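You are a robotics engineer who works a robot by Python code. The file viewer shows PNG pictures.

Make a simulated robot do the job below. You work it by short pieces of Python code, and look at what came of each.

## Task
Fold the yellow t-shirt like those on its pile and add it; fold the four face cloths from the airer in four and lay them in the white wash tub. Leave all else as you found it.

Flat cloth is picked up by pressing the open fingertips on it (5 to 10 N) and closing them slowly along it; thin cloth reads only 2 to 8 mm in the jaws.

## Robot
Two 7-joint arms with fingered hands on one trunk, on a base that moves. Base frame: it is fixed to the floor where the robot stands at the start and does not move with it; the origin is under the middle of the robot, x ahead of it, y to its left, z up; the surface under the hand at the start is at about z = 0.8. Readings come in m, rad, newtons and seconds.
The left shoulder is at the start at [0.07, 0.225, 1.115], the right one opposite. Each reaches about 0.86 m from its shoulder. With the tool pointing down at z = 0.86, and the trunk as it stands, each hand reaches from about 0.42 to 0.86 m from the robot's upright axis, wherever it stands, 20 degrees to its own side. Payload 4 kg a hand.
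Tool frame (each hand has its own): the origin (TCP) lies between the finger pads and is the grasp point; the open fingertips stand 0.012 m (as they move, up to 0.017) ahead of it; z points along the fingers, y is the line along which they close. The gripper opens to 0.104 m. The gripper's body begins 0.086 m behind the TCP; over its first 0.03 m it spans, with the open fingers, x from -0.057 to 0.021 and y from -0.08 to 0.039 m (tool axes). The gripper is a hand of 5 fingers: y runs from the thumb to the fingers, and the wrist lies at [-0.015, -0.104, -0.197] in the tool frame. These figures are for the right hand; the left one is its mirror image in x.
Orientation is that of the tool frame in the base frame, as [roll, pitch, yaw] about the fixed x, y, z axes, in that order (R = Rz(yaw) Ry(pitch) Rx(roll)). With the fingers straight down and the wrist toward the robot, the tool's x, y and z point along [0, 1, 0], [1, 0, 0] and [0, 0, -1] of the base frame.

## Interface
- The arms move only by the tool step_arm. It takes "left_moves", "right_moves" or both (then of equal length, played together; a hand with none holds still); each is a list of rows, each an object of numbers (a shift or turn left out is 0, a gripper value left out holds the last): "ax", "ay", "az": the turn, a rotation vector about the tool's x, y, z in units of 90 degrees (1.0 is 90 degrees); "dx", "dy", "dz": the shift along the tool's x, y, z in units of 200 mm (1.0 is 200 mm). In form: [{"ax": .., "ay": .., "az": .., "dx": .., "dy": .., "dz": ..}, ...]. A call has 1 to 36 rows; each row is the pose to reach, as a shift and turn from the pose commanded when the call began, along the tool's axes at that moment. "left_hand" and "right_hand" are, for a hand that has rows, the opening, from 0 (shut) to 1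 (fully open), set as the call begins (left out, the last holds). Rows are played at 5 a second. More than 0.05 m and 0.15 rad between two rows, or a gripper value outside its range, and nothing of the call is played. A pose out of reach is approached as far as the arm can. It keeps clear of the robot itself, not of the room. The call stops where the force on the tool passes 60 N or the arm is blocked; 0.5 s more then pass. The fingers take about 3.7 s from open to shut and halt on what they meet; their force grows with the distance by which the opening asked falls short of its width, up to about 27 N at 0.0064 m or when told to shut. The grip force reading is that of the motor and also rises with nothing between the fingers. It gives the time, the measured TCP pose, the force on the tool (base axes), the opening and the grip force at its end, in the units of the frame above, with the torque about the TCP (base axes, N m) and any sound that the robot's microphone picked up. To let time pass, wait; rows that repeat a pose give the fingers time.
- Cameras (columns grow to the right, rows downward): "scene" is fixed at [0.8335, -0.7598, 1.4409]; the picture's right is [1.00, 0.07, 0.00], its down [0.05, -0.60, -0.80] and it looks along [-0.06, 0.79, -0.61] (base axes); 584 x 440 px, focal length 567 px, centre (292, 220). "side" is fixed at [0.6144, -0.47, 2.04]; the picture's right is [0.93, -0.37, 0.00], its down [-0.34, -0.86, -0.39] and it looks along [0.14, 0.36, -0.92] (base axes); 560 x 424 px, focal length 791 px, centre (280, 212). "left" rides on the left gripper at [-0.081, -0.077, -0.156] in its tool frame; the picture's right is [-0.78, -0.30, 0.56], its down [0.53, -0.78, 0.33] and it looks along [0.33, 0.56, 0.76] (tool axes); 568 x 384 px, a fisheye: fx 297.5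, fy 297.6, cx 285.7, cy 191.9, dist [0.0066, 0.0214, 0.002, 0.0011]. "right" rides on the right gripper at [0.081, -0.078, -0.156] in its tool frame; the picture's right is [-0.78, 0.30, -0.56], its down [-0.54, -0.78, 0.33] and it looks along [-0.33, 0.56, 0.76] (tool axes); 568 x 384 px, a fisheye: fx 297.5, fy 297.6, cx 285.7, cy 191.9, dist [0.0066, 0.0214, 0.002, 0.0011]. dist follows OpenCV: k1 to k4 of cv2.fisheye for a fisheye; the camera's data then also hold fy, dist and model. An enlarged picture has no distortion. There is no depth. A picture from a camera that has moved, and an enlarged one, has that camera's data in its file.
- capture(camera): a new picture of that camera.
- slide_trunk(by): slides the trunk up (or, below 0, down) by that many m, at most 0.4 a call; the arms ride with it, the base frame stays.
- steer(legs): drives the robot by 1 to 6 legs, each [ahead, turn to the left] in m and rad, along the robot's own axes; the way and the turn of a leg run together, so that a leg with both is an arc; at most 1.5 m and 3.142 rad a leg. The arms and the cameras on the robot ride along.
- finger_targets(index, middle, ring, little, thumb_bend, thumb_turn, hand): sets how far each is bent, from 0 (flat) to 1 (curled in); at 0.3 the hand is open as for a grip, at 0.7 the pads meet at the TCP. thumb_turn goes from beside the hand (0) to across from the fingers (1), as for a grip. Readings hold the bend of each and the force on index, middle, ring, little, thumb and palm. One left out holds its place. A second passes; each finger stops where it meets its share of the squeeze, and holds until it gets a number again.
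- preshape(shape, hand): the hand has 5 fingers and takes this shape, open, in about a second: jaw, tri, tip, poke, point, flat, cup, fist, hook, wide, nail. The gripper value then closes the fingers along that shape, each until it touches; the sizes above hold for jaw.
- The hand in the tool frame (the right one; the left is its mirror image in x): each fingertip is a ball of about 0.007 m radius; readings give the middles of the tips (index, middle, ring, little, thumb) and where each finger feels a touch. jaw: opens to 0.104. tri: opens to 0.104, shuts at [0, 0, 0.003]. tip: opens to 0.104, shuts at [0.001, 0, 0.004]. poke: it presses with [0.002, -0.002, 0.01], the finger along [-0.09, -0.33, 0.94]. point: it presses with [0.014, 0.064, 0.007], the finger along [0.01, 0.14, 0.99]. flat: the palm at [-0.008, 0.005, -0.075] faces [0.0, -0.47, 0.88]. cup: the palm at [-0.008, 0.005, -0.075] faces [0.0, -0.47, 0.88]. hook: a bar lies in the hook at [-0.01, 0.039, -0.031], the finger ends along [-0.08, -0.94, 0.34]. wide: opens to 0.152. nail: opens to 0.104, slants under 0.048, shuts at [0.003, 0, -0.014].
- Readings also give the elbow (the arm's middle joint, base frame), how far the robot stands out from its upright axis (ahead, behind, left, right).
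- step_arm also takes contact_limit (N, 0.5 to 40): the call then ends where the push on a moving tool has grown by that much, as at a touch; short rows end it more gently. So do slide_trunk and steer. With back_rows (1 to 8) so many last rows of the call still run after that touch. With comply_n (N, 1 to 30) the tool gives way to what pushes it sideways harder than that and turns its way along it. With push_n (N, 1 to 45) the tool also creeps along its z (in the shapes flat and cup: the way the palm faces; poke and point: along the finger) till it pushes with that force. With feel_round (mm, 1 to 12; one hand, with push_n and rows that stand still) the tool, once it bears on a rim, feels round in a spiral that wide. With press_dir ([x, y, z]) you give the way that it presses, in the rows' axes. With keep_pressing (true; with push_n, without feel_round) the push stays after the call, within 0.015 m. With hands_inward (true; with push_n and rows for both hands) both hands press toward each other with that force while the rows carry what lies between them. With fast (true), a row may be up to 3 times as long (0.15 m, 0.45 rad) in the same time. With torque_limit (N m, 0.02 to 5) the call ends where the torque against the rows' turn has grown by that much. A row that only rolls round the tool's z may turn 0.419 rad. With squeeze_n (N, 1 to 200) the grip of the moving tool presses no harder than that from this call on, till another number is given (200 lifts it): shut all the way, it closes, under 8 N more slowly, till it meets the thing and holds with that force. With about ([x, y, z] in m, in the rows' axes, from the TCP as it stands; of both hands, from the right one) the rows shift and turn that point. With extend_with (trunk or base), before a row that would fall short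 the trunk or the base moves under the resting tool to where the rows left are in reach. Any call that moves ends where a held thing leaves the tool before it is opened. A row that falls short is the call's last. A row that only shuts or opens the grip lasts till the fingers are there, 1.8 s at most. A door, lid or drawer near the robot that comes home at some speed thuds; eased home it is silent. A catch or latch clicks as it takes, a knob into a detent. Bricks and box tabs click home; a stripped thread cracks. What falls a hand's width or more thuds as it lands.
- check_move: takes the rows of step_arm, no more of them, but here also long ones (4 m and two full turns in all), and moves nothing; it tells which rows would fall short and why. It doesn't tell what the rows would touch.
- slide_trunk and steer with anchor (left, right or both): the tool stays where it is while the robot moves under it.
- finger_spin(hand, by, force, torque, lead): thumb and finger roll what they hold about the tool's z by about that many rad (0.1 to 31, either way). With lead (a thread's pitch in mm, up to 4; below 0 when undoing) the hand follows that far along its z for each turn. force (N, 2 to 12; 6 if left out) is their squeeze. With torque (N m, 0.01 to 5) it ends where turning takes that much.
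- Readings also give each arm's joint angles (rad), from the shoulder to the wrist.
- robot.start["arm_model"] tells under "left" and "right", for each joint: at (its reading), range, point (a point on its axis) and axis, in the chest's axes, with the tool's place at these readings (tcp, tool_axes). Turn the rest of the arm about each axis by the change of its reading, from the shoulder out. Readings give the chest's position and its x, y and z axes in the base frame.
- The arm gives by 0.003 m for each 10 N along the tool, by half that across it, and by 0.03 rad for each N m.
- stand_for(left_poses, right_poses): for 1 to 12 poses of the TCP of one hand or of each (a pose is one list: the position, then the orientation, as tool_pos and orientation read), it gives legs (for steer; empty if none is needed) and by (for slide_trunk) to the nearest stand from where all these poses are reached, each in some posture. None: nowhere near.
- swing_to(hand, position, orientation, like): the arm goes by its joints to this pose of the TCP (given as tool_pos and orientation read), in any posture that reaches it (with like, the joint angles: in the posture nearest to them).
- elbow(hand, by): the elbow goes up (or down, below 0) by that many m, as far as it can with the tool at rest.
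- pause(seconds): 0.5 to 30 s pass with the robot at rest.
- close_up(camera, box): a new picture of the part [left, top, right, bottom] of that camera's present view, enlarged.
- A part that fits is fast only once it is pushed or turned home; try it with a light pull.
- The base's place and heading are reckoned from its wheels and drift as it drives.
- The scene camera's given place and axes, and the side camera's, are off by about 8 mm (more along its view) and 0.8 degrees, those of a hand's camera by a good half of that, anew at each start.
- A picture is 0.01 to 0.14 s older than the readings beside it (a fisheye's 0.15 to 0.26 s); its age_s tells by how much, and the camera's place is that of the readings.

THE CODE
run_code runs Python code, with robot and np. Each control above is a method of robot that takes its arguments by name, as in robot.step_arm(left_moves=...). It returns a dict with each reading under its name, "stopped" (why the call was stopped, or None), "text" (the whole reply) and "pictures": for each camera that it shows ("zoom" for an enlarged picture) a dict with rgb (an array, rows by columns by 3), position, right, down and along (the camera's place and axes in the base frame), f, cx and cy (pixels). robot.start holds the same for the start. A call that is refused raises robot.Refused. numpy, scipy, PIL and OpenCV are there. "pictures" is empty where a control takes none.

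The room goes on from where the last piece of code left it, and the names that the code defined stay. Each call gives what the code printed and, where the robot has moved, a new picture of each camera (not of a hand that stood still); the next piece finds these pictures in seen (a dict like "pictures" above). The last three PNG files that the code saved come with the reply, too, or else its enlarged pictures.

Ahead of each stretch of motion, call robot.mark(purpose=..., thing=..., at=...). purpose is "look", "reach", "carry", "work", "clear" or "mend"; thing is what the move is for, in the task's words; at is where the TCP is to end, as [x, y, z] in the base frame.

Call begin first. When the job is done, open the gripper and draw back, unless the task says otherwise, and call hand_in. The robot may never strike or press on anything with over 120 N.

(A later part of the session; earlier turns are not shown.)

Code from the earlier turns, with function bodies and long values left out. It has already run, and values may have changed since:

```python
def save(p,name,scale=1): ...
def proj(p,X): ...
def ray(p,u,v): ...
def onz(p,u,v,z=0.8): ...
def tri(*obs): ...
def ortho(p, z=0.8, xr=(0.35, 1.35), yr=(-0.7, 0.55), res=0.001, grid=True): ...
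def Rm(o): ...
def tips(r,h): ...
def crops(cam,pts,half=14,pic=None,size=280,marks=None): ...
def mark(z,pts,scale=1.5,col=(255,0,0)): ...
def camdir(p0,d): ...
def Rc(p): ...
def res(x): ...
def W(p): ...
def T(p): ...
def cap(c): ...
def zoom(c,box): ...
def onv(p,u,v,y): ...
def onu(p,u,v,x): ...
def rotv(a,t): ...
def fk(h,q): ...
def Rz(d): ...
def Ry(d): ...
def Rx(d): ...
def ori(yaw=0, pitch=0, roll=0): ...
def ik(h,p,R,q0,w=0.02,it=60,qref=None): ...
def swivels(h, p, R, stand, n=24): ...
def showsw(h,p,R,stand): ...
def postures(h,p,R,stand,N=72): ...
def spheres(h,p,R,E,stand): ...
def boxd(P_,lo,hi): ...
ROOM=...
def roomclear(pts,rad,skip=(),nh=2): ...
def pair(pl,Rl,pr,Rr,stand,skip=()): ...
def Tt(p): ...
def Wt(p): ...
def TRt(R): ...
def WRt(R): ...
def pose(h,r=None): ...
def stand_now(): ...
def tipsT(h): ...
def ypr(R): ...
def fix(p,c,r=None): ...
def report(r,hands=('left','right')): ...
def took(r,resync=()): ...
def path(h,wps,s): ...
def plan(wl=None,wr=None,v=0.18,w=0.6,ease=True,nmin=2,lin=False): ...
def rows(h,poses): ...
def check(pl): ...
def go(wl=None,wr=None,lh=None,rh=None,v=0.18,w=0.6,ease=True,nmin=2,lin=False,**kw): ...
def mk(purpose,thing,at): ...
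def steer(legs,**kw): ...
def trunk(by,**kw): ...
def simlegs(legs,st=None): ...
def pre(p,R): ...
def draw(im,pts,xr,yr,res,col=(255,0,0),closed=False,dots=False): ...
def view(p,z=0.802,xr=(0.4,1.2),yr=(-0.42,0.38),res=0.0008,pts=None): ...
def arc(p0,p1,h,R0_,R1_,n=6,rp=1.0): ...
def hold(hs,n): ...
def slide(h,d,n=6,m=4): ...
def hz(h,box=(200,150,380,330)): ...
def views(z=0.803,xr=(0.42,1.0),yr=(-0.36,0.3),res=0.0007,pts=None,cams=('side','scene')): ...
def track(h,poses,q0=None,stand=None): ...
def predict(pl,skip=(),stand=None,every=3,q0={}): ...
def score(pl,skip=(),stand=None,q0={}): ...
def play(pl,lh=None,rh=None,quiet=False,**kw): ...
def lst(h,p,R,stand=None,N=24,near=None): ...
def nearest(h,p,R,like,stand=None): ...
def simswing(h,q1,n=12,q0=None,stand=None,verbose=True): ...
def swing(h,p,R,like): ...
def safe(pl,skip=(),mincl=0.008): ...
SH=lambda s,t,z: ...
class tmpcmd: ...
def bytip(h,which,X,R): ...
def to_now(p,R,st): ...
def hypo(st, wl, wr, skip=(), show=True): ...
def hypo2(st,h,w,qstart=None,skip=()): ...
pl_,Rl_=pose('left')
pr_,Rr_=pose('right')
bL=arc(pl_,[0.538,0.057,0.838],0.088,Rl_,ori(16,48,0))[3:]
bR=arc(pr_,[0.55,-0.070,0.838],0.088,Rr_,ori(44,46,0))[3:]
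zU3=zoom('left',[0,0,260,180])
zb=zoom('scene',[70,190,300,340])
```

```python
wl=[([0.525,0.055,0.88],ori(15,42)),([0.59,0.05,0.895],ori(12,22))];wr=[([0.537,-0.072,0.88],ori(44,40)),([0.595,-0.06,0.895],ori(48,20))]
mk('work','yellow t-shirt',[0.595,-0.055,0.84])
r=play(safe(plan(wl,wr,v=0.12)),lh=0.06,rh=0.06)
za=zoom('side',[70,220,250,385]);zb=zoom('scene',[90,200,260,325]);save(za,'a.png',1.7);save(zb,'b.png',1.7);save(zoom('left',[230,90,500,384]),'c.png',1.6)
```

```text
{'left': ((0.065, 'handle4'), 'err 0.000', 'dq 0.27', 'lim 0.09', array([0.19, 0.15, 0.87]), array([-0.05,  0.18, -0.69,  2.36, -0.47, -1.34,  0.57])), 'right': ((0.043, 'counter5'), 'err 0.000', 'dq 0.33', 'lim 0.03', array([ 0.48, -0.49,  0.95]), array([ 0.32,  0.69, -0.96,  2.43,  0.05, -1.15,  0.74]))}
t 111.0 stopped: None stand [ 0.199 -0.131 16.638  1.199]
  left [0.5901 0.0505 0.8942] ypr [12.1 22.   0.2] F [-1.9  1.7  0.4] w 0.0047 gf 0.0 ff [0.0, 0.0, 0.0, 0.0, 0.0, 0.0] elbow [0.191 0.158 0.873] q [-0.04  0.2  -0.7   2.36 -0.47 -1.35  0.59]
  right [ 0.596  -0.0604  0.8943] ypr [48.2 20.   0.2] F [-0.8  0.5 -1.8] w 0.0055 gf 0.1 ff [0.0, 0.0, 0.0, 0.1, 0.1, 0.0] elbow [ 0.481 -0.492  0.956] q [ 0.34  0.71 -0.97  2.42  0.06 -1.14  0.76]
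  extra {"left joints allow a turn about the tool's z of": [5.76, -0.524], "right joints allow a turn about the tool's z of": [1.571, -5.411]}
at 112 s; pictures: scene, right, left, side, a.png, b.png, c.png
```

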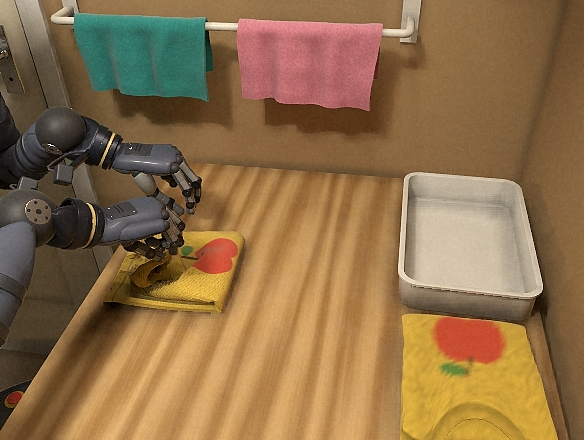

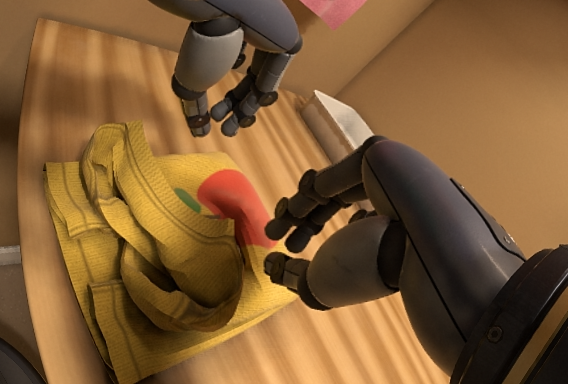

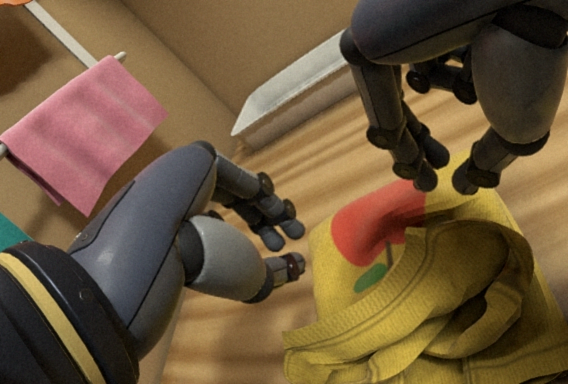

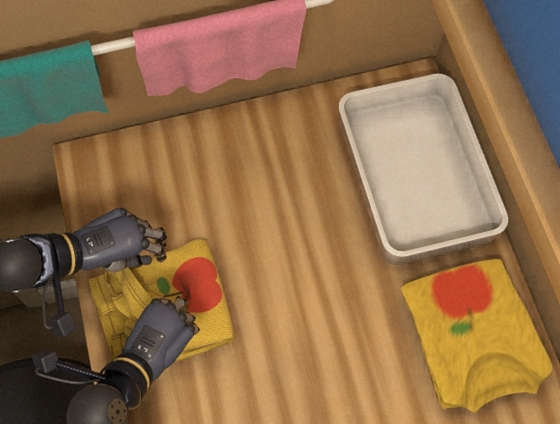

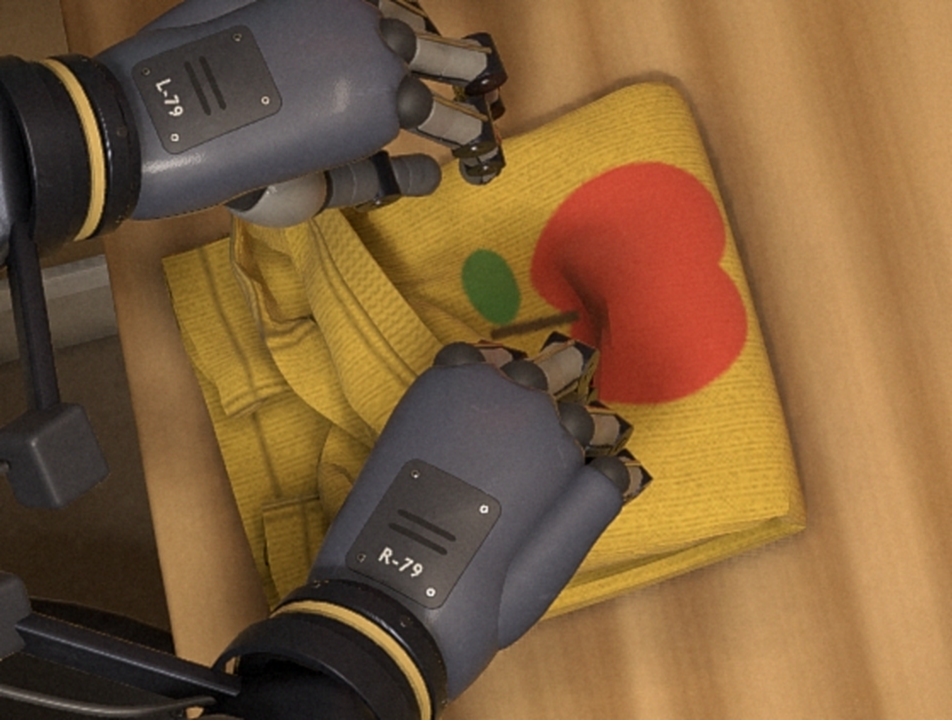

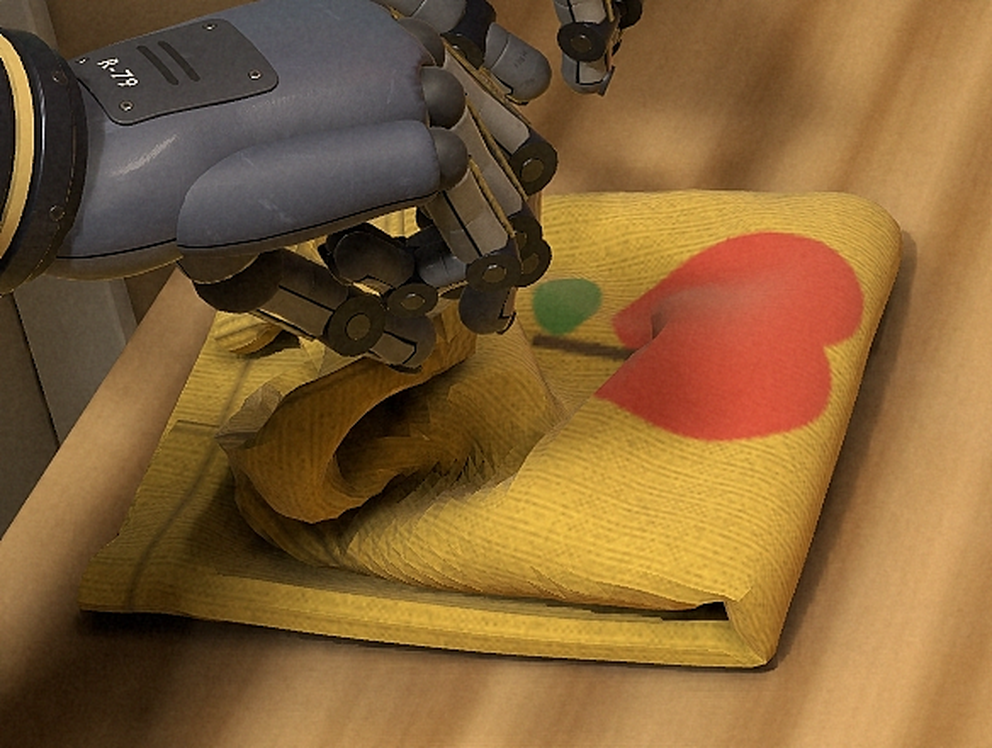

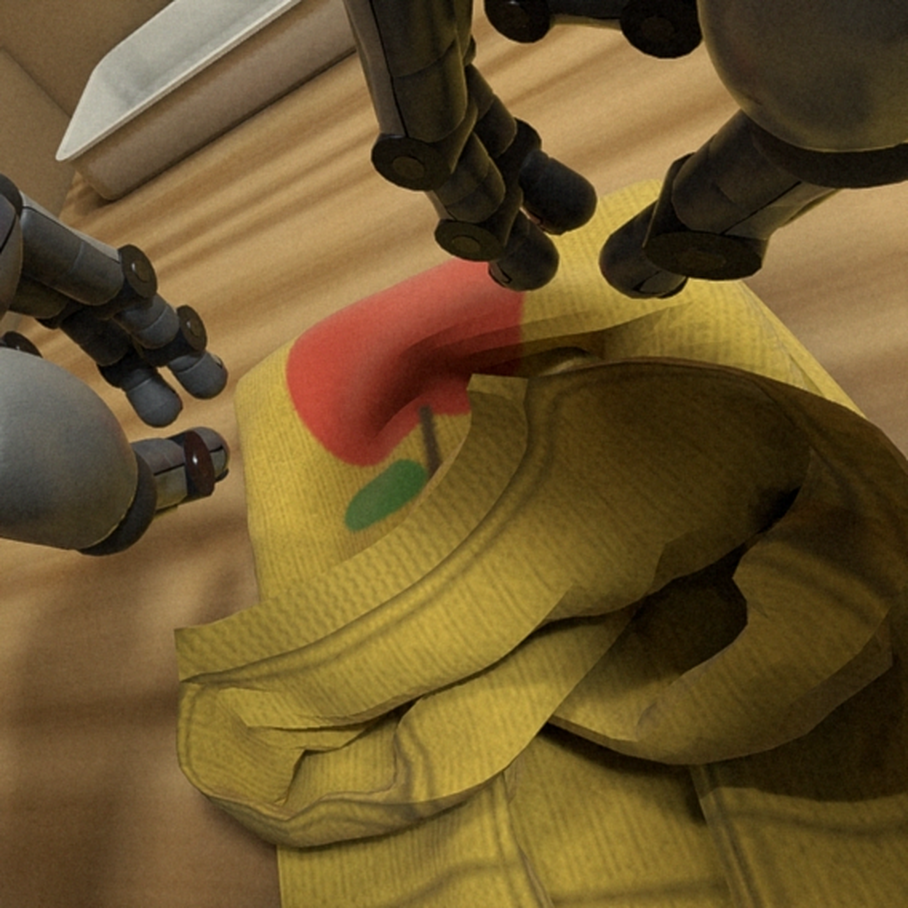

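```python
wl=[([0.603,0.048,0.865],ori(12,17)),([0.592,0.047,0.843],ori(12,17)),([0.54,0.045,0.843],ori(12,24)),([0.482,0.043,0.836],ori(12,32))]
wr=[([0.617,-0.05,0.868],ori(48,16)),([0.606,-0.052,0.846],ori(48,17)),([0.55,-0.06,0.845],ori(47,24)),([0.492,-0.066,0.838],ori(46,32))]
r=play(safe(plan(wl,wr,v=0.08)))
za=zoom('side',[70,220,250,385]);zb=zoom('scene',[80,200,260,335]);save(za,'a.png',1.7);save(zb,'b.png',1.7)
```

```text
{'left': ((0.065, 'handle4'), 'err 0.000', 'dq 0.12', 'lim 0.14', array([0.03, 0.18, 0.93]), array([-0.55,  0.42, -0.77,  2.36, -1.08, -0.89,  1.07])), 'right': ((0.03, 'counter5'), 'err 0.000', 'dq 0.14', 'lim 0.11', array([ 0.34, -0.52,  0.94]), array([-0.21,  0.68, -1.08,  2.38, -0.83, -0.83,  1.03]))}
t 114.6 stopped: None stand [ 0.2   -0.131 16.638  1.2  ]
  left [0.4819 0.0429 0.8356] ypr [12.  32.  -0.2] F [ 0.2  0.2 -0.2] w 0.0048 gf 0.0 ff [0.0, 0.1, 0.0, 0.0, 0.1, 0.0] elbow [0.033 0.192 0.93 ] q [-0.52  0.45 -0.8   2.36 -1.08 -0.92  1.1 ]
  right [ 0.4916 -0.0664  0.8387] ypr [46.2 31.9  0. ] F [ 0.3 -0.6 -1.1] w 0.0058 gf 0.1 ff [0.1, 0.0, 0.0, 0.0, 0.0, 0.0] elbow [ 0.339 -0.525  0.936] q [-0.22  0.68 -1.06  2.38 -0.82 -0.82  1.02]
  extra {"left joints allow a turn about the tool's z of": [5.411, -0.873], "right joints allow a turn about the tool's z of": [1.047, -3.142]}
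at 115 s; pictures: scene, right, left, side, a.png, b.png
```

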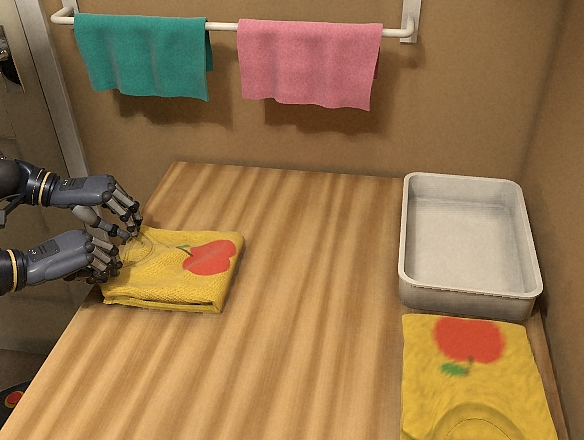

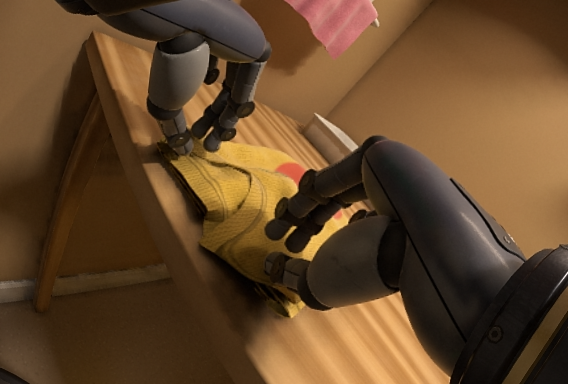

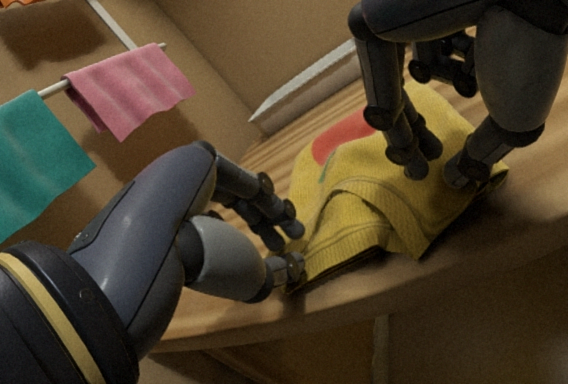

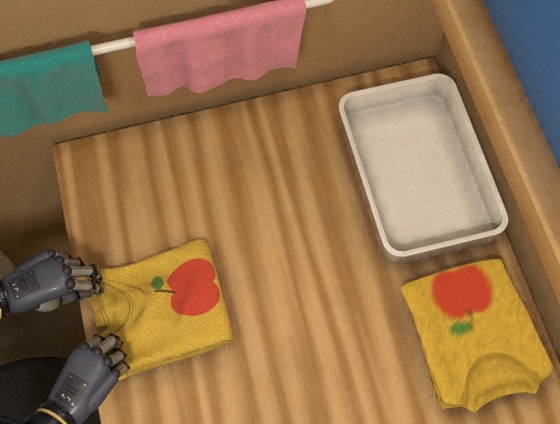

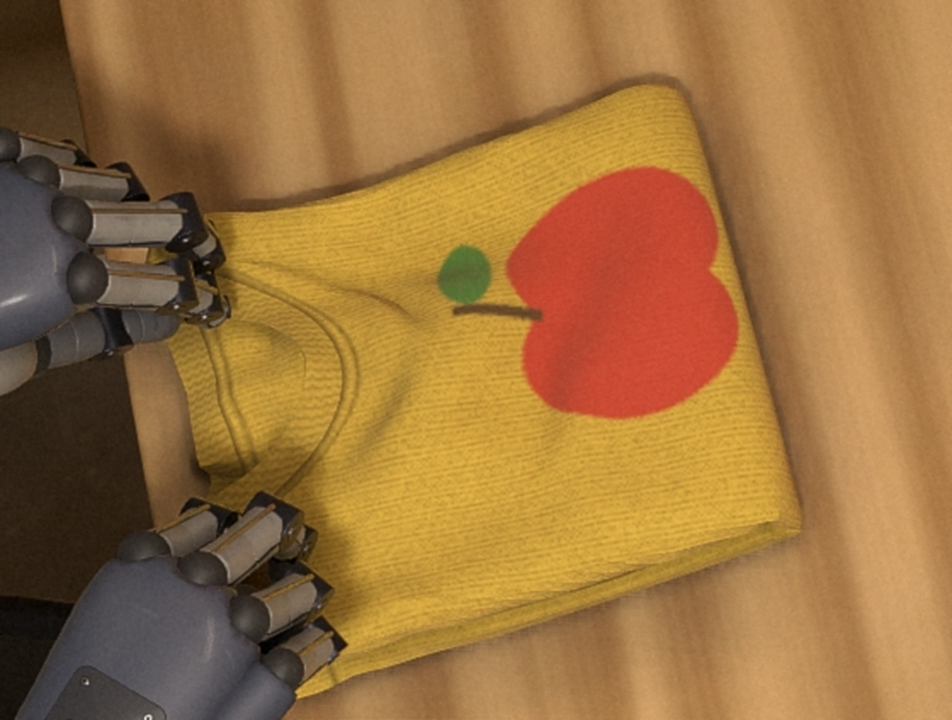

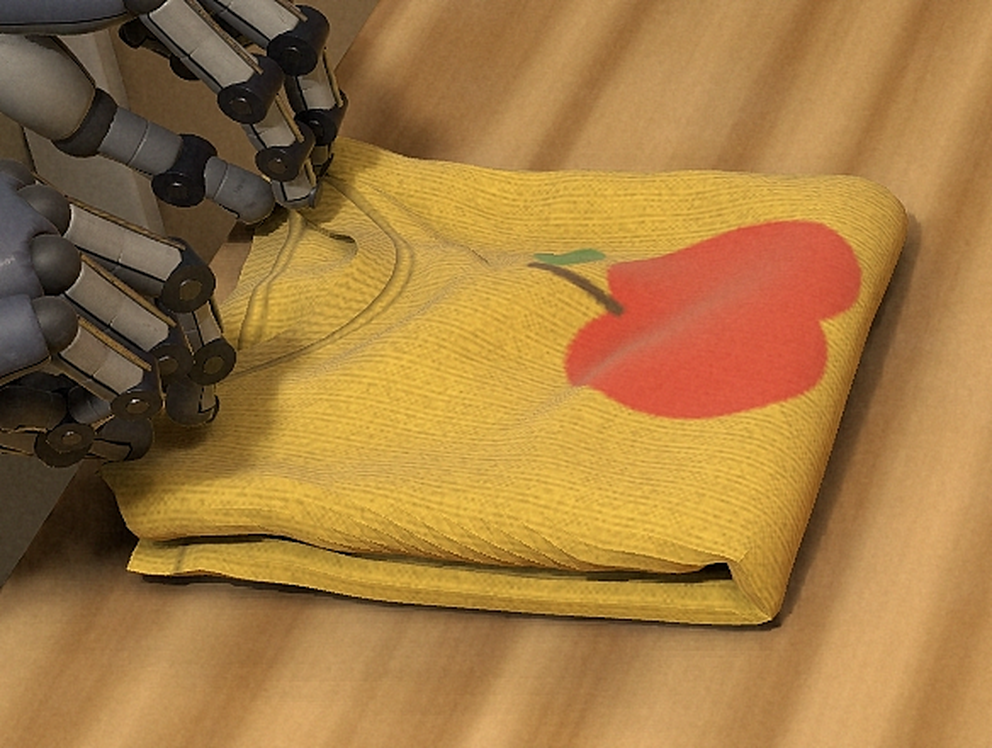

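```python
ROOM['table']=([0.455,-0.38,0.765],[1.2,0.35,0.8])
for st in[(0.2,-0.131,0,1.2),(0.2,-0.131,0,1.28),(0.12,-0.14,0,1.2)]:
    for yl,yr in[(-25,25),(-40,40)]:
        print(st,yl,yr)
        wl=[([0.44,-0.075,0.90],ori(yl,40)),([0.40,-0.075,0.81],ori(yl,62)),([0.44,-0.085,0.812],ori(yl,62))];wr=[([0.44,-0.24,0.90],ori(yr,40)),([0.40,-0.24,0.81],ori(yr,62)),([0.44,-0.23,0.812],ori(yr,62))]
        hypo(st,wl,wr,show=False)
st=(0.25,-0.135,-2,1.15)
wl=[([0.7,-0.11,0.99],ori(-25,40)),([1.09,-0.11,0.98],ori(-25,40)),([0.99,-0.11,0.855],ori(-25,55))];wr=[([0.7,-0.255,0.99],ori(12,40)),([1.09,-0.255,0.98],ori(12,40)),([0.99,-0.255,0.855],ori(12,55))]
hypo(st,wl,wr)
```

```text
(0.2, -0.131, 0, 1.2) -25 25
left hand would fall short: row 1 (row 1: joint 4 at its end (1 is at the shoulder); short by 0.021 m and 0.07 rad; another posture of the arm reaches the last pose; with extend_with the robot looks for a place from which the rows are in reach)
(0.2, -0.131, 0, 1.2) -40 40
left hand would fall short: row 1 (row 1: joint 4 at its end (1 is at the shoulder); short by 0.038 m and 0.209 rad; another posture of the arm reaches the last pose; with extend_with the robot looks for a place from which the rows are in reach)
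(0.2, -0.131, 0, 1.28) -25 25
every row is in reach
(0.2, -0.131, 0, 1.28) -40 40
every row is in reach
(0.12, -0.14, 0, 1.2) -25 25
right hand would fall short: row 1 (row 1: joint 4 at its end (1 is at the shoulder); short by 0.022 m and 0.035 rad; another posture of the arm reaches the last pose; with extend_with the robot looks for a place from which the rows are in reach)
(0.12, -0.14, 0, 1.2) -40 40
every row is in reach
left hand would fall short: row 1, 2 (row 1: the arm would meet the robot's body; short by 0.199 m and 0.279 rad; another posture of the arm reaches the last pose; with extend_with the robot looks for a place from which the rows are in reach)
   left min clear (-0.005, 'table5') at [ 0.77 -0.11  0.99] err 0.022
      [ 0.7  -0.11  0.99] E [0.4  0.15 0.83] [ 0.17  0.23 -0.58  2.49 -0.09 -1.21  0.35] (0.009, 'table5')
      [ 1.09 -0.11  0.98] E [0.62 0.1  1.  ] [ 1.06  0.1  -0.56  0.89  0.62 -0.48 -0.08] (0.072, 'back15')
      [ 0.99 -0.11  0.86] E [0.51 0.12 0.88] [ 0.53  0.15 -0.49  1.23  0.39 -0.04 -0.02] (0.019, 'tub14')
   right min clear (-0.05, 'counter7') at [ 1.01 -0.26  0.89] err 0.048
      [ 0.7  -0.26  0.99] E [ 0.44 -0.56  0.92] [ 0.49  0.68 -0.81  2.45 -0.12 -1.24  0.93] (0.069, 'counter5')
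      [ 1.09 -0.26  0.98] E [ 0.61 -0.44  1.02] [ 1.12  0.25 -0.89  0.97  0.29 -0.46  0.62] (0.023, 'scoop5')
      [ 0.99 -0.26  0.86] E [ 0.48 -0.4   0.87] [ 0.48  0.12 -0.39  1.28 -0.57 -0.12  0.85] (-0.034, 'counter7')
at 115 s; pictures: scene, side
```

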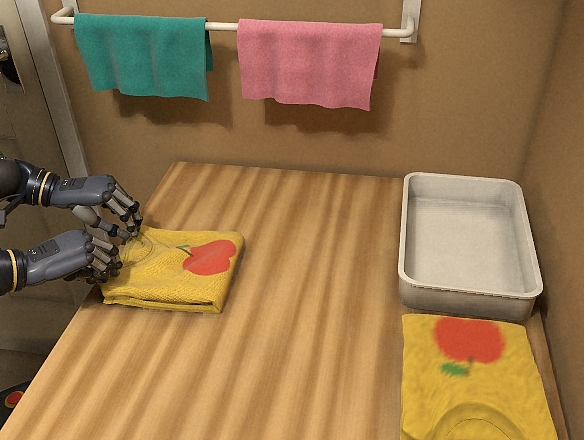

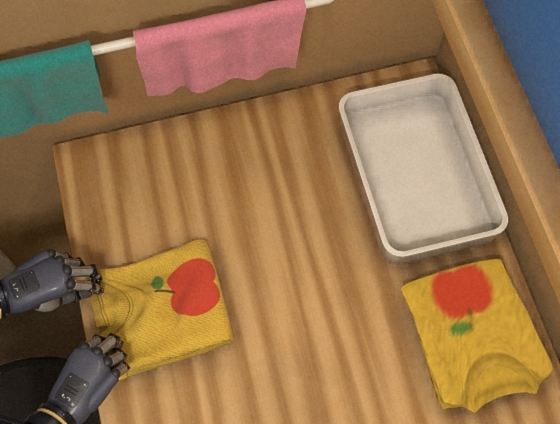

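```python
for st in[(0.25,-0.13,-1,1.28),(0.235,-0.13,-1,1.27)]:
    for yl,yr in[(-28,22),(-45,40)]:
        print(st,yl,yr)
        wl=[([0.46,-0.06,0.86],ori(yl,50)),([0.39,-0.07,0.81],ori(yl,62)),([0.44,-0.085,0.812],ori(yl,62)),([0.46,-0.085,0.95],ori(yl,62))];wr=[([0.46,-0.25,0.86],ori(yr,50)),([0.39,-0.245,0.81],ori(yr,62)),([0.44,-0.23,0.812],ori(yr,62)),([0.46,-0.23,0.95],ori(yr,62))]
        wl+=[([0.7,-0.11,0.99],ori(-28,50)),([1.09,-0.11,0.98],ori(-25,45)),([0.99,-0.11,0.855],ori(-25,55))];wr+=[([0.7,-0.255,0.99],ori(20,50)),([1.09,-0.255,0.98],ori(12,45)),([0.99,-0.255,0.855],ori(12,55))]
        hypo(st,wl,wr,show=(yl==-28 and st[0]==0.25))
```

```text
(0.25, -0.13, -1, 1.28) -28 22
every row is in reach
   left min clear (-0.055, 'handle5') at [ 0.49 -0.06  0.88] err 0.000
      [ 0.46 -0.06  0.86] E [0.19 0.31 1.07] [-0.61  0.74 -0.96  2.04 -2.08 -0.82  2.12] (-0.054, 'handle5')
      [ 0.39 -0.07  0.81] E [0.19 0.26 1.03] [-0.51  0.59 -1.14  1.56 -2.45 -1.23  2.43] (-0.039, 'handle5')
      [ 0.44 -0.08  0.81] E [0.21 0.26 1.02] [-0.47  0.58 -1.12  1.61 -2.41 -1.15  2.42] (-0.032, 'handle5')
      [ 0.46 -0.08  0.95] E [0.19 0.3  1.06] [-0.6   0.73 -1.05  2.08 -2.31 -0.94  2.18] (-0.054, 'handle5')
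      [ 0.7  -0.11  0.99] E [0.34 0.25 0.99] [ 0.    0.55 -0.78  2.2  -0.71 -0.54  1.06] (-0.049, 'teal5')
      [ 1.09 -0.11  0.98] E [0.61 0.08 1.12] [ 1.01  0.02 -0.79  0.48 -0.32  0.12  0.98] (0.08, 'back15')
      [ 0.99 -0.11  0.86] E [0.52 0.06 1.02] [ 0.59 -0.08 -0.24  0.58 -0.39  0.47  0.43] (0.019, 'tub14')
   right min clear (0.031, 'counter12') at [ 0.99 -0.26  0.86] err 0.000
      [ 0.46 -0.25  0.86] E [ 0.19 -0.59  1.08] [-0.58  0.83 -1.04  1.93 -2.15 -1.04  2.26] (0.085, 'table15')
      [ 0.39 -0.24  0.81] E [ 0.18 -0.54  1.04] [-0.54  0.67 -1.13  1.55 -2.39 -1.35  2.45] (0.091, 'table15')
      [ 0.44 -0.23  0.81] E [ 0.19 -0.54  1.04] [-0.49  0.66 -1.11  1.6  -2.36 -1.26  2.45] (0.06, 'table15')
      [ 0.46 -0.23  0.95] E [ 0.19 -0.6   1.09] [-0.62  0.87 -1.01  2.19 -2.2  -1.02  2.14] (0.156, 'table14')
      [ 0.7  -0.26  0.99] E [ 0.31 -0.58  1.04] [-0.09  0.8  -0.69  2.27 -0.89 -0.57  1.41] (0.106, 'counter13')
      [ 1.09 -0.26  0.98] E [ 0.59 -0.39  1.09] [ 0.92  0.13 -0.69  0.69 -0.63 -0.09  1.25] (0.086, 'back15')
      [ 0.99 -0.26  0.86] E [ 0.49 -0.3   1.  ] [ 0.5  -0.18  0.26  0.75 -0.94  0.46  0.6 ] (0.031, 'counter12')
(0.25, -0.13, -1, 1.28) -45 40
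every row is in reach
(0.235, -0.13, -1, 1.27) -28 22
every row is in reach
(0.235, -0.13, -1, 1.27) -45 40
every row is in reach
at 115 s; pictures: scene, side
```

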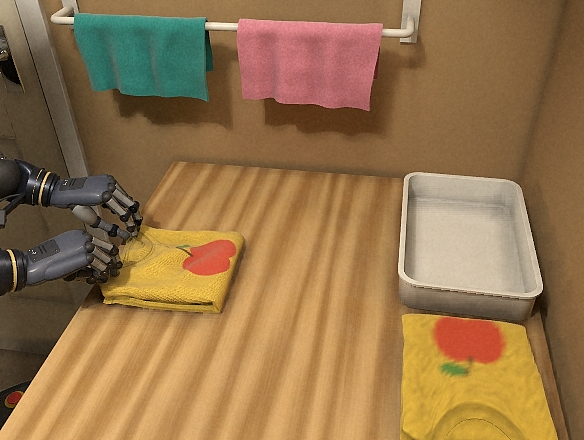

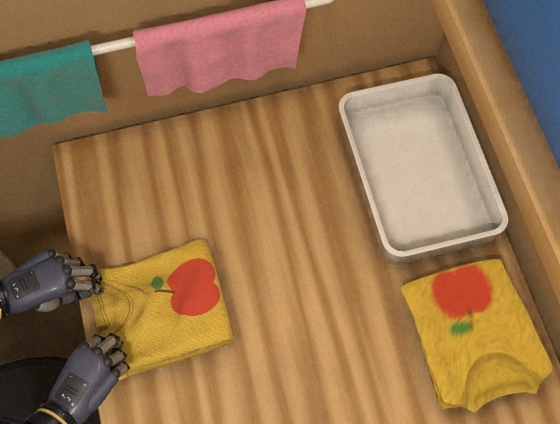

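```python
ROOM['handle']=([0.02,0.275,1.02],[0.19,0.4,1.07])
st=stand_now()
wr=[([0.52,-0.06,0.885],ori(30,15)),([0.58,-0.002,0.865],ori(3,1)),([0.58,-0.002,0.825],ori(3,1)),([0.54,-0.05,0.825],ori(46,1)),([0.497,-0.10,0.825],ori(89,1)),([0.49,-0.11,0.875],ori(80,10)),([0.42,-0.19,0.87],ori(35,45)),([0.385,-0.19,0.812],ori(8,62)),([0.44,-0.18,0.812],ori(8,62)),([0.46,-0.18,0.93],ori(8,60)),([0.72,-0.10,0.93],ori(15,50))]
wl=[([0.44,0.06,0.86],ori(8,42)),([0.37,0.08,0.83],ori(0,58)),([0.385,-0.005,0.812],ori(-15,62)),([0.44,-0.02,0.812],ori(-15,62)),([0.46,-0.02,0.93],ori(-15,60)),([0.70,0.06,0.93],ori(-8,50))]
hypo(st,wl,None);hypo(st,None,wr)
```

```text
every row is in reach
   left min clear (-0.036, 'handle5') at [0.37 0.06 0.83] err 0.000
      [0.44 0.06 0.86] E [-0.02  0.24  0.99] [-0.74  0.68 -0.74  2.36 -1.62 -0.79  1.64] (-0.002, 'handle5')
      [0.37 0.08 0.83] E [-0.01  0.29  1.03] [-0.76  0.85 -0.82  2.13 -2.13 -1.02  2.21] (-0.034, 'handle4')
      [ 0.38 -0.    0.81] E [0.03 0.28 0.98] [-0.54  0.75 -0.99  1.96 -2.39 -0.92  2.39] (-0.022, 'handle4')
      [ 0.44 -0.02  0.81] E [0.04 0.26 0.96] [-0.47  0.69 -0.97  1.95 -2.35 -0.82  2.37] (-0.008, 'handle4')
      [ 0.46 -0.02  0.93] E [0.01 0.25 0.97] [-0.62  0.66 -0.77  2.35 -2.1  -0.48  2.04] (0.001, 'handle5')
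      [0.7  0.06 0.93] E [ 0.21 -0.01  0.89] [-0.14 -0.35 -0.04  2.07 -2.5   0.68  2.2 ] (0.11, 'teal12')
right hand would fall short: row 1, 2, 3, 4, 5, 6, 7, 8, 9, 10 (row 1: the arm would meet the robot's body; short by 0.04 m and 0.297 rad; another posture of the arm reaches the last pose; with extend_with the robot looks for a place from which the rows are in reach)
   right min clear (0.056, 'table5') at [ 0.54 -0.05  0.82] err 0.033
      [ 0.52 -0.06  0.88] E [ 0.35 -0.43  0.89] [-0.07  0.36 -1.02  2.49 -0.52 -1.44  0.71] (0.09, 'table5')
      [ 0.58 -0.    0.86] E [ 0.36 -0.25  0.88] [ 0.12 -0.14 -0.83  2.06 -0.6  -1.84  0.79] (0.066, 'table5')
      [ 0.58 -0.    0.82] E [ 0.35 -0.27  0.88] [ 0.07 -0.1  -0.83  2.   -0.59 -1.73  0.86] (0.07, 'table15')
      [ 0.54 -0.05  0.82] E [ 0.38 -0.39  0.88] [ 0.04  0.28 -0.8   2.29 -0.02 -1.5   0.41] (0.056, 'table5')
      [ 0.5  -0.1   0.82] E [ 0.44 -0.51  0.94] [ 0.13  0.7  -0.78  2.4   0.72 -1.21 -0.16] (0.074, 'counter7')
      [ 0.49 -0.11  0.88] E [ 0.41 -0.54  0.96] [-0.03  0.81 -0.65  2.5   0.68 -0.99 -0.05] (0.112, 'counter7')
      [ 0.42 -0.19  0.87] E [ 0.18 -0.59  1.07] [-1.11  0.73 -0.61  2.37 -2.14 -0.71  2.04] (0.113, 'table15')
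      [ 0.38 -0.19  0.81] E [ 0.12 -0.48  0.99] [-0.91  0.31 -0.76  1.81 -2.45 -1.32  2.22] (0.097, 'table15')
      [ 0.44 -0.18  0.81] E [ 0.13 -0.47  0.98] [-0.86  0.3  -0.72  1.86 -2.4  -1.22  2.19] (0.064, 'table15')
      [ 0.46 -0.18  0.93] E [ 0.11 -0.49  1.02] [-1.02  0.33 -0.73  2.3  -2.35 -0.99  1.94] (0.146, 'table14')
      [ 0.72 -0.1   0.93] E [ 0.28 -0.35  0.87] [-0.22  0.05 -0.38  2.2  -0.79 -0.59  0.68] (0.093, 'table8')
at 115 s; pictures: scene, side
```

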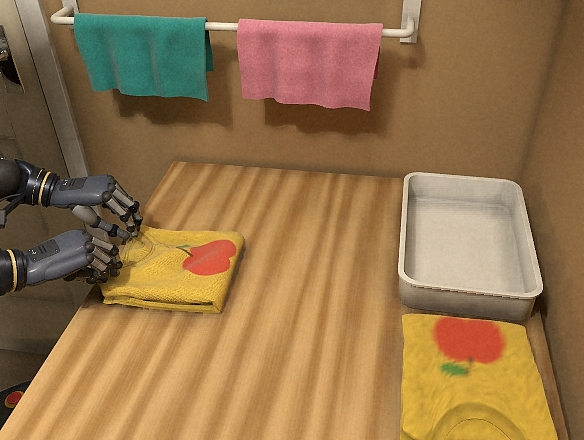

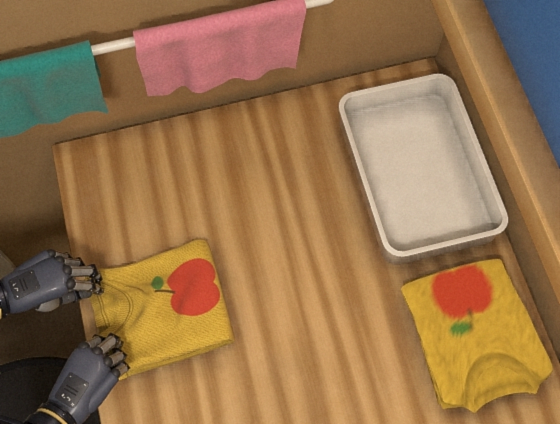

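```python
zl_=zoom('right',[0,60,190,330]);save(zl_,'a.png',1.5)
cR=cap('right');print('left leg foot',onz(cR,36,309,0).round(3),onz(cR,48,309,0).round(3))
st=tuple(simlegs([[-0.14,-0.29]]))+(1.27,);print(st)
wr=[([0.5,-0.08,0.90],ori(20,8)),([0.58,-0.002,0.865],ori(3,1)),([0.58,-0.002,0.825],ori(3,1)),([0.54,-0.08,0.825],ori(46,1)),([0.497,-0.165,0.825],ori(89,1)),([0.49,-0.17,0.875],ori(80,10)),([0.42,-0.25,0.87],ori(35,45)),([0.385,-0.25,0.812],ori(8,62)),([0.44,-0.245,0.812],ori(8,62)),([0.47,-0.245,0.98],ori(8,58)),([0.90,-0.265,0.985],ori(8,45))]
wl=[([0.35,0.02,0.88],ori(-5,42)),([0.385,-0.07,0.812],ori(-15,62)),([0.44,-0.085,0.812],ori(-15,62)),([0.47,-0.085,0.98],ori(-15,58)),([0.90,-0.105,0.985],ori(-15,45))]
hypo(st,wl,None);hypo(st,None,wr)
```

```text
left leg foot [0.501 0.307 0.   ] [0.538 0.301 0.   ]
(np.float64(0.062), np.float64(-0.151), np.float64(0.023), 1.27)
every row is in reach
   left min clear (-0.021, 'handle5') at [ 0.37 -0.02  0.85] err 0.000
      [0.35 0.02 0.88] E [-0.03  0.27  1.06] [-0.72  0.67 -0.65  2.28 -1.51 -0.8   1.68] (-0.003, 'handle6')
      [ 0.38 -0.07  0.81] E [0.04 0.22 0.99] [-0.35  0.5  -0.92  1.64 -2.21 -0.99  2.37] (0.011, 'handle5')
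      [ 0.44 -0.08  0.81] E [0.06 0.21 0.98] [-0.28  0.46 -0.9   1.61 -2.18 -0.92  2.36] (0.028, 'handle5')
      [ 0.47 -0.08  0.98] E [0.01 0.16 0.97] [-0.45  0.29 -0.52  2.23 -1.43 -0.33  1.4 ] (0.069, 'handle5')
      [ 0.9  -0.1   0.98] E [0.41 0.07 1.09] [ 0.94  0.02 -0.67  0.68 -0.47 -0.14  1.03] (0.134, 'teal4')
every row is in reach
   right min clear (0.064, 'table15') at [ 0.44 -0.24  0.82] err 0.000
      [ 0.5  -0.08  0.9 ] E [ 0.24 -0.4   0.96] [ 0.29  0.12 -0.97  1.99 -0.18 -1.4   0.66] (0.146, 'table15')
      [ 0.58 -0.    0.86] E [ 0.29 -0.28  1.  ] [ 0.48 -0.26 -0.89  1.35 -0.28 -1.4   0.86] (0.112, 'table15')
      [ 0.58 -0.    0.82] E [ 0.29 -0.27  1.  ] [ 0.48 -0.28 -0.89  1.22 -0.31 -1.31  0.92] (0.077, 'table15')
      [ 0.54 -0.08  0.82] E [ 0.29 -0.41  0.98] [ 0.47  0.14 -0.94  1.59  0.31 -1.11  0.23] (0.07, 'table15')
      [ 0.5  -0.16  0.82] E [ 0.31 -0.52  1.03] [ 0.6   0.5  -1.03  1.68  1.18 -1.05 -0.71] (0.077, 'table15')
      [ 0.49 -0.17  0.88] E [ 0.27 -0.55  1.03] [ 0.49  0.62 -0.92  1.88  1.16 -0.91 -0.56] (0.12, 'table15')
      [ 0.42 -0.25  0.87] E [ 0.01 -0.55  1.02] [-0.53  0.59 -0.43  2.08  0.57  0.1  -0.33] (0.113, 'table15')
      [ 0.38 -0.25  0.81] E [-0.03 -0.43  0.99] [-0.59  0.18 -0.45  1.63  0.44  0.79 -0.48] (0.093, 'table15')
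      [ 0.44 -0.24  0.81] E [-0.01 -0.42  0.98] [-0.51  0.15 -0.43  1.62  0.45  0.72 -0.49] (0.064, 'table15')
      [ 0.47 -0.24  0.98] E [-0.05 -0.35  1.  ] [-0.66 -0.05 -0.28  2.23  0.51  0.08 -0.72] (0.185, 'table14')
      [ 0.9  -0.26  0.98] E [ 0.38 -0.31  1.06] [ 0.81 -0.2   0.2   0.81  0.41 -0.22 -0.7 ] (0.12, 'counter12')
at 115 s; pictures: scene, side, a.png
```

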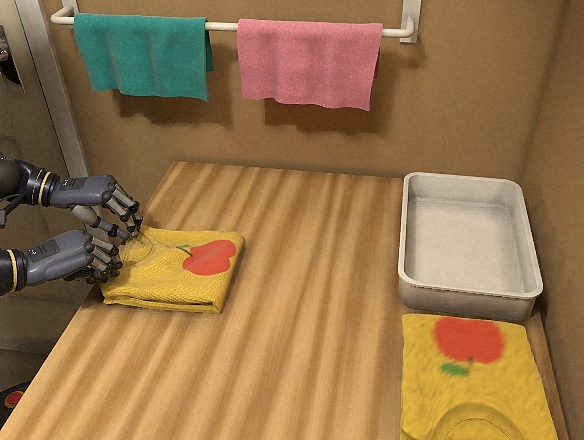

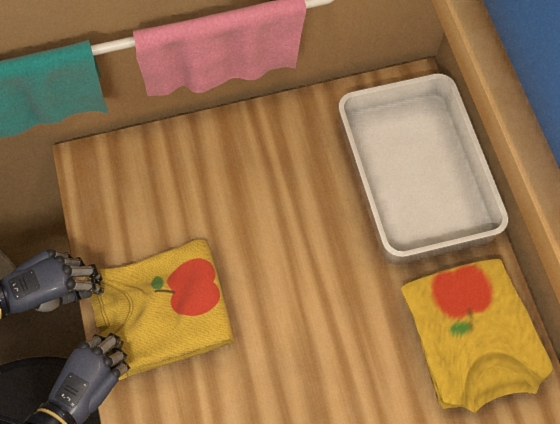

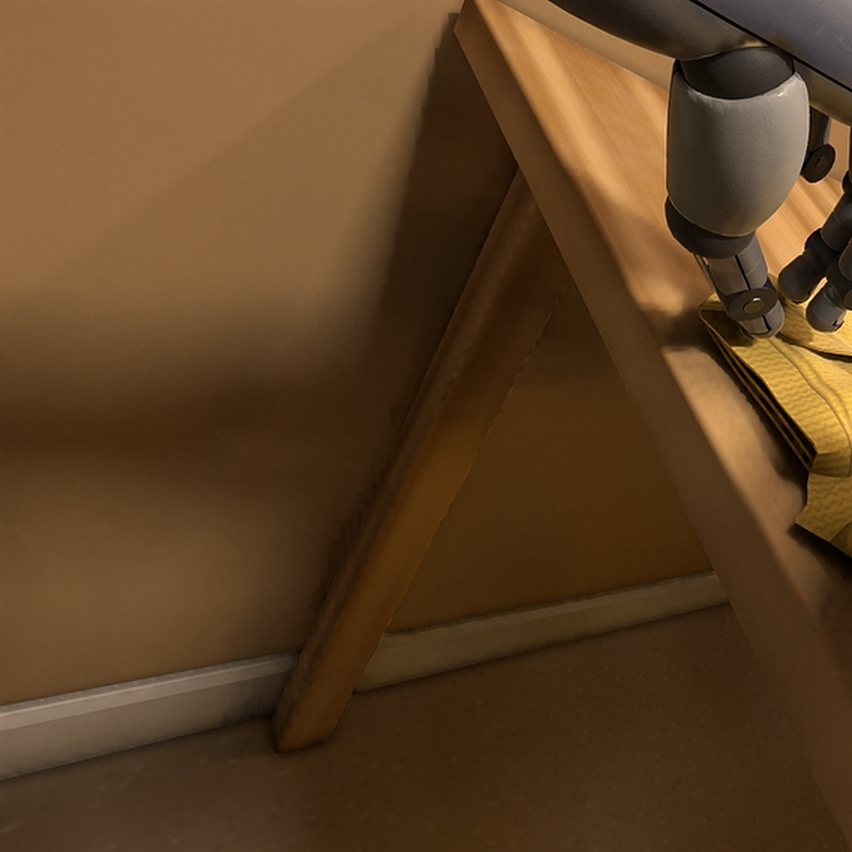

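```python
mk('clear','yellow t-shirt',[0.38,-0.065,0.856])
r=trunk(0.02)
r=steer([[-0.14,-0.29]])
save(view(cap('side'),0.82,(0.42,0.85),(-0.2,0.2),0.0005),'a.png');save(zoom('scene',[80,200,260,335]),'b.png',1.7)
```

```text
t 115.5 stopped: None stand [ 0.2   -0.131 16.638  1.22 ]
  left [0.4821 0.043  0.8545] ypr [12.  32.  -0.2] F [ 0.9  0.1 -0.1] w 0.0048 gf 0.1 ff [0.1, 0.0, 0.0, 0.0, 0.1, 0.0] elbow [0.033 0.192 0.949] q [-0.52  0.45 -0.8   2.36 -1.08 -0.92  1.1 ]
  right [ 0.4923 -0.0664  0.8578] ypr [46.2 31.8  0. ] F [-1.  -0.1 -0.4] w 0.0058 gf 0.0 ff [0.0, 0.0, 0.1, 0.0, 0.0, 0.1] elbow [ 0.341 -0.524  0.956] q [-0.21  0.68 -1.07  2.38 -0.82 -0.82  1.02]
t 117.4 stopped: None stand [ 0.062 -0.152  0.196  1.22 ]
  left [ 0.3817 -0.0652  0.8549] ypr [-4.5 32.  -0.2] F [0.8 0.1 0. ] w 0.0048 gf 0.0 ff [0.0, 0.1, 0.0, 0.0, 0.0, 0.0] elbow [-0.008  0.204  0.949] q [-0.52  0.45 -0.8   2.36 -1.08 -0.92  1.1 ]
  right [ 0.3599 -0.1731  0.8583] ypr [29.7 31.8  0.1] F [-0.8 -0.9 -1.1] w 0.0058 gf 0.0 ff [0.0, 0.0, 0.0, 0.1, 0.1, 0.0] elbow [ 0.086 -0.57   0.956] q [-0.21  0.68 -1.07  2.38 -0.82 -0.83  1.02]
at 117 s; pictures: scene, right, left, side, a.png, b.png
```

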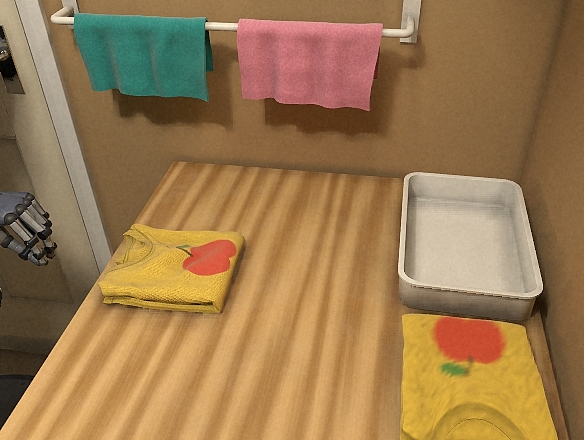

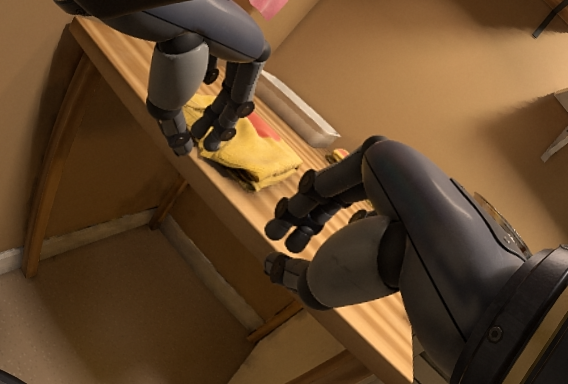

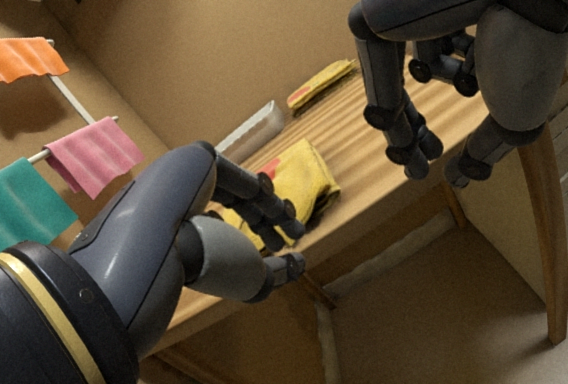

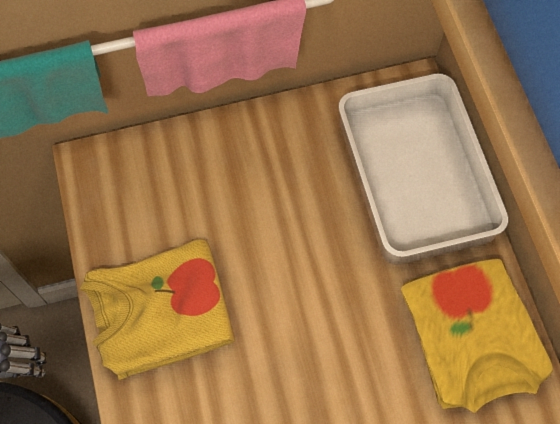

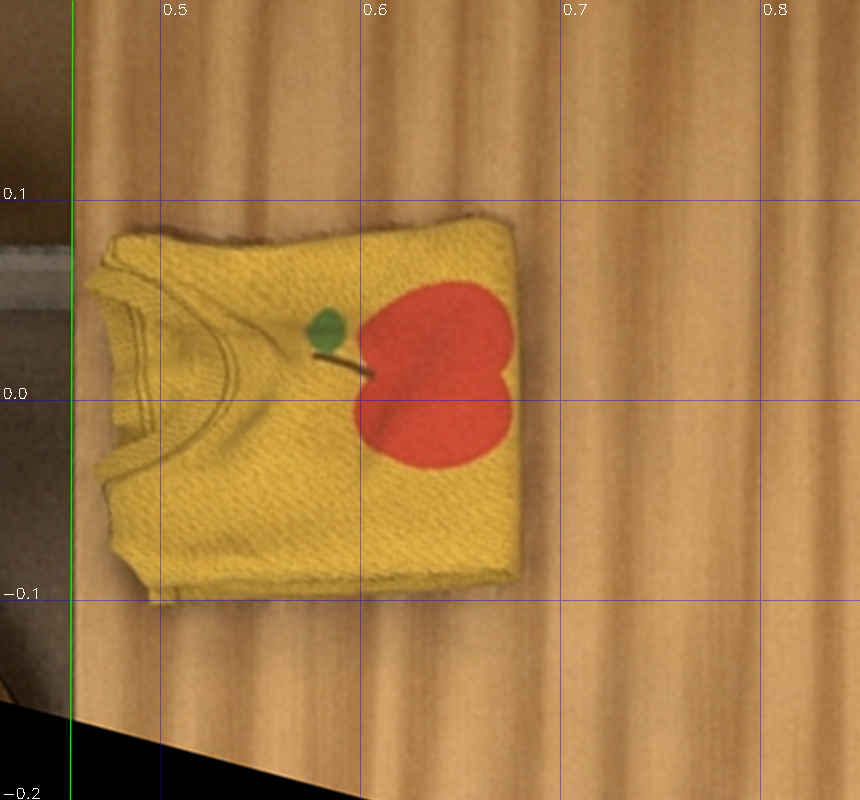

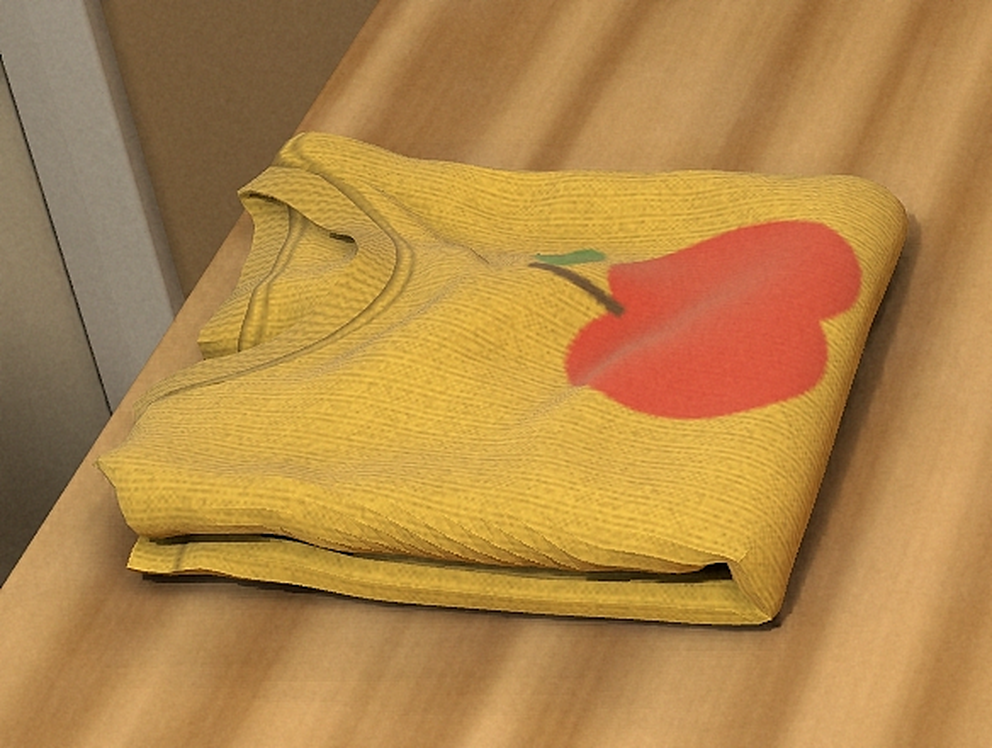

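```python
cL=cap('left');print('right leg foot',onz(cL,548,343,0).round(3),onz(cL,560,343,0).round(3))
wr=[([0.43,-0.15,0.90],ori(25,20)),([0.575,-0.01,0.875],ori(4,2)),([0.578,-0.002,0.85],ori(2,1.5))]
wl=[([0.365,-0.066,0.84],ori(-8,45)),([0.352,-0.066,0.816],ori(-14,60)),([0.352,-0.066,0.812],ori(-15,62))]
mk('reach','yellow t-shirt',[0.578,-0.002,0.822])
pl=safe(plan(wl,wr,v=0.11,w=0.5),mincl=0.0);print(len(pl['right']))
r=play(pl,lh=0.55,rh=0.88)
```

```text
right leg foot [ 0.527 -0.324  0.   ] [ 0.506 -0.352  0.   ]
{'left': ((0.004, 'handle4'), 'err 0.000', 'dq 0.15', 'lim 0.16', array([0.02, 0.25, 0.96]), array([-0.43,  0.62, -0.98,  1.87, -2.14, -1.03,  2.21])), 'right': ((0.095, 'table15'), 'err 0.000', 'dq 0.16', 'lim 0.07', array([ 0.3 , -0.27,  0.96]), array([ 0.53, -0.29, -0.89,  1.38, -0.28, -1.5 ,  0.88]))}
17
t 121.3 stopped: None stand [ 0.061 -0.152  0.179  1.22 ]
  left [ 0.3514 -0.066   0.8123] ypr [-15.   62.   -0.1] F [0.9 0.2 3.1] w 0.0554 gf 0.0 ff [0.0, 0.0, 0.0, 0.0, 0.0, 0.1] elbow [0.025 0.252 0.963] q [-0.43  0.62 -0.99  1.87 -2.13 -1.03  2.21]
  right [ 0.5779 -0.0022  0.8505] ypr [ 2.1  1.6 -0.2] F [ 1.5  1.4 -1.8] w 0.0937 gf 0.0 ff [0.0, 0.0, 0.0, 0.0, 0.0, 0.0] elbow [ 0.361 -0.307  0.992] q [ 0.77 -0.15 -1.18  1.37  0.04 -1.53  1.16]
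  extra {"left joints allow a turn about the tool's z of": [2.443, -2.793], "right joints allow a turn about the tool's z of": [0.175, -2.269]}
at 121 s; pictures: scene, right, left, side
```

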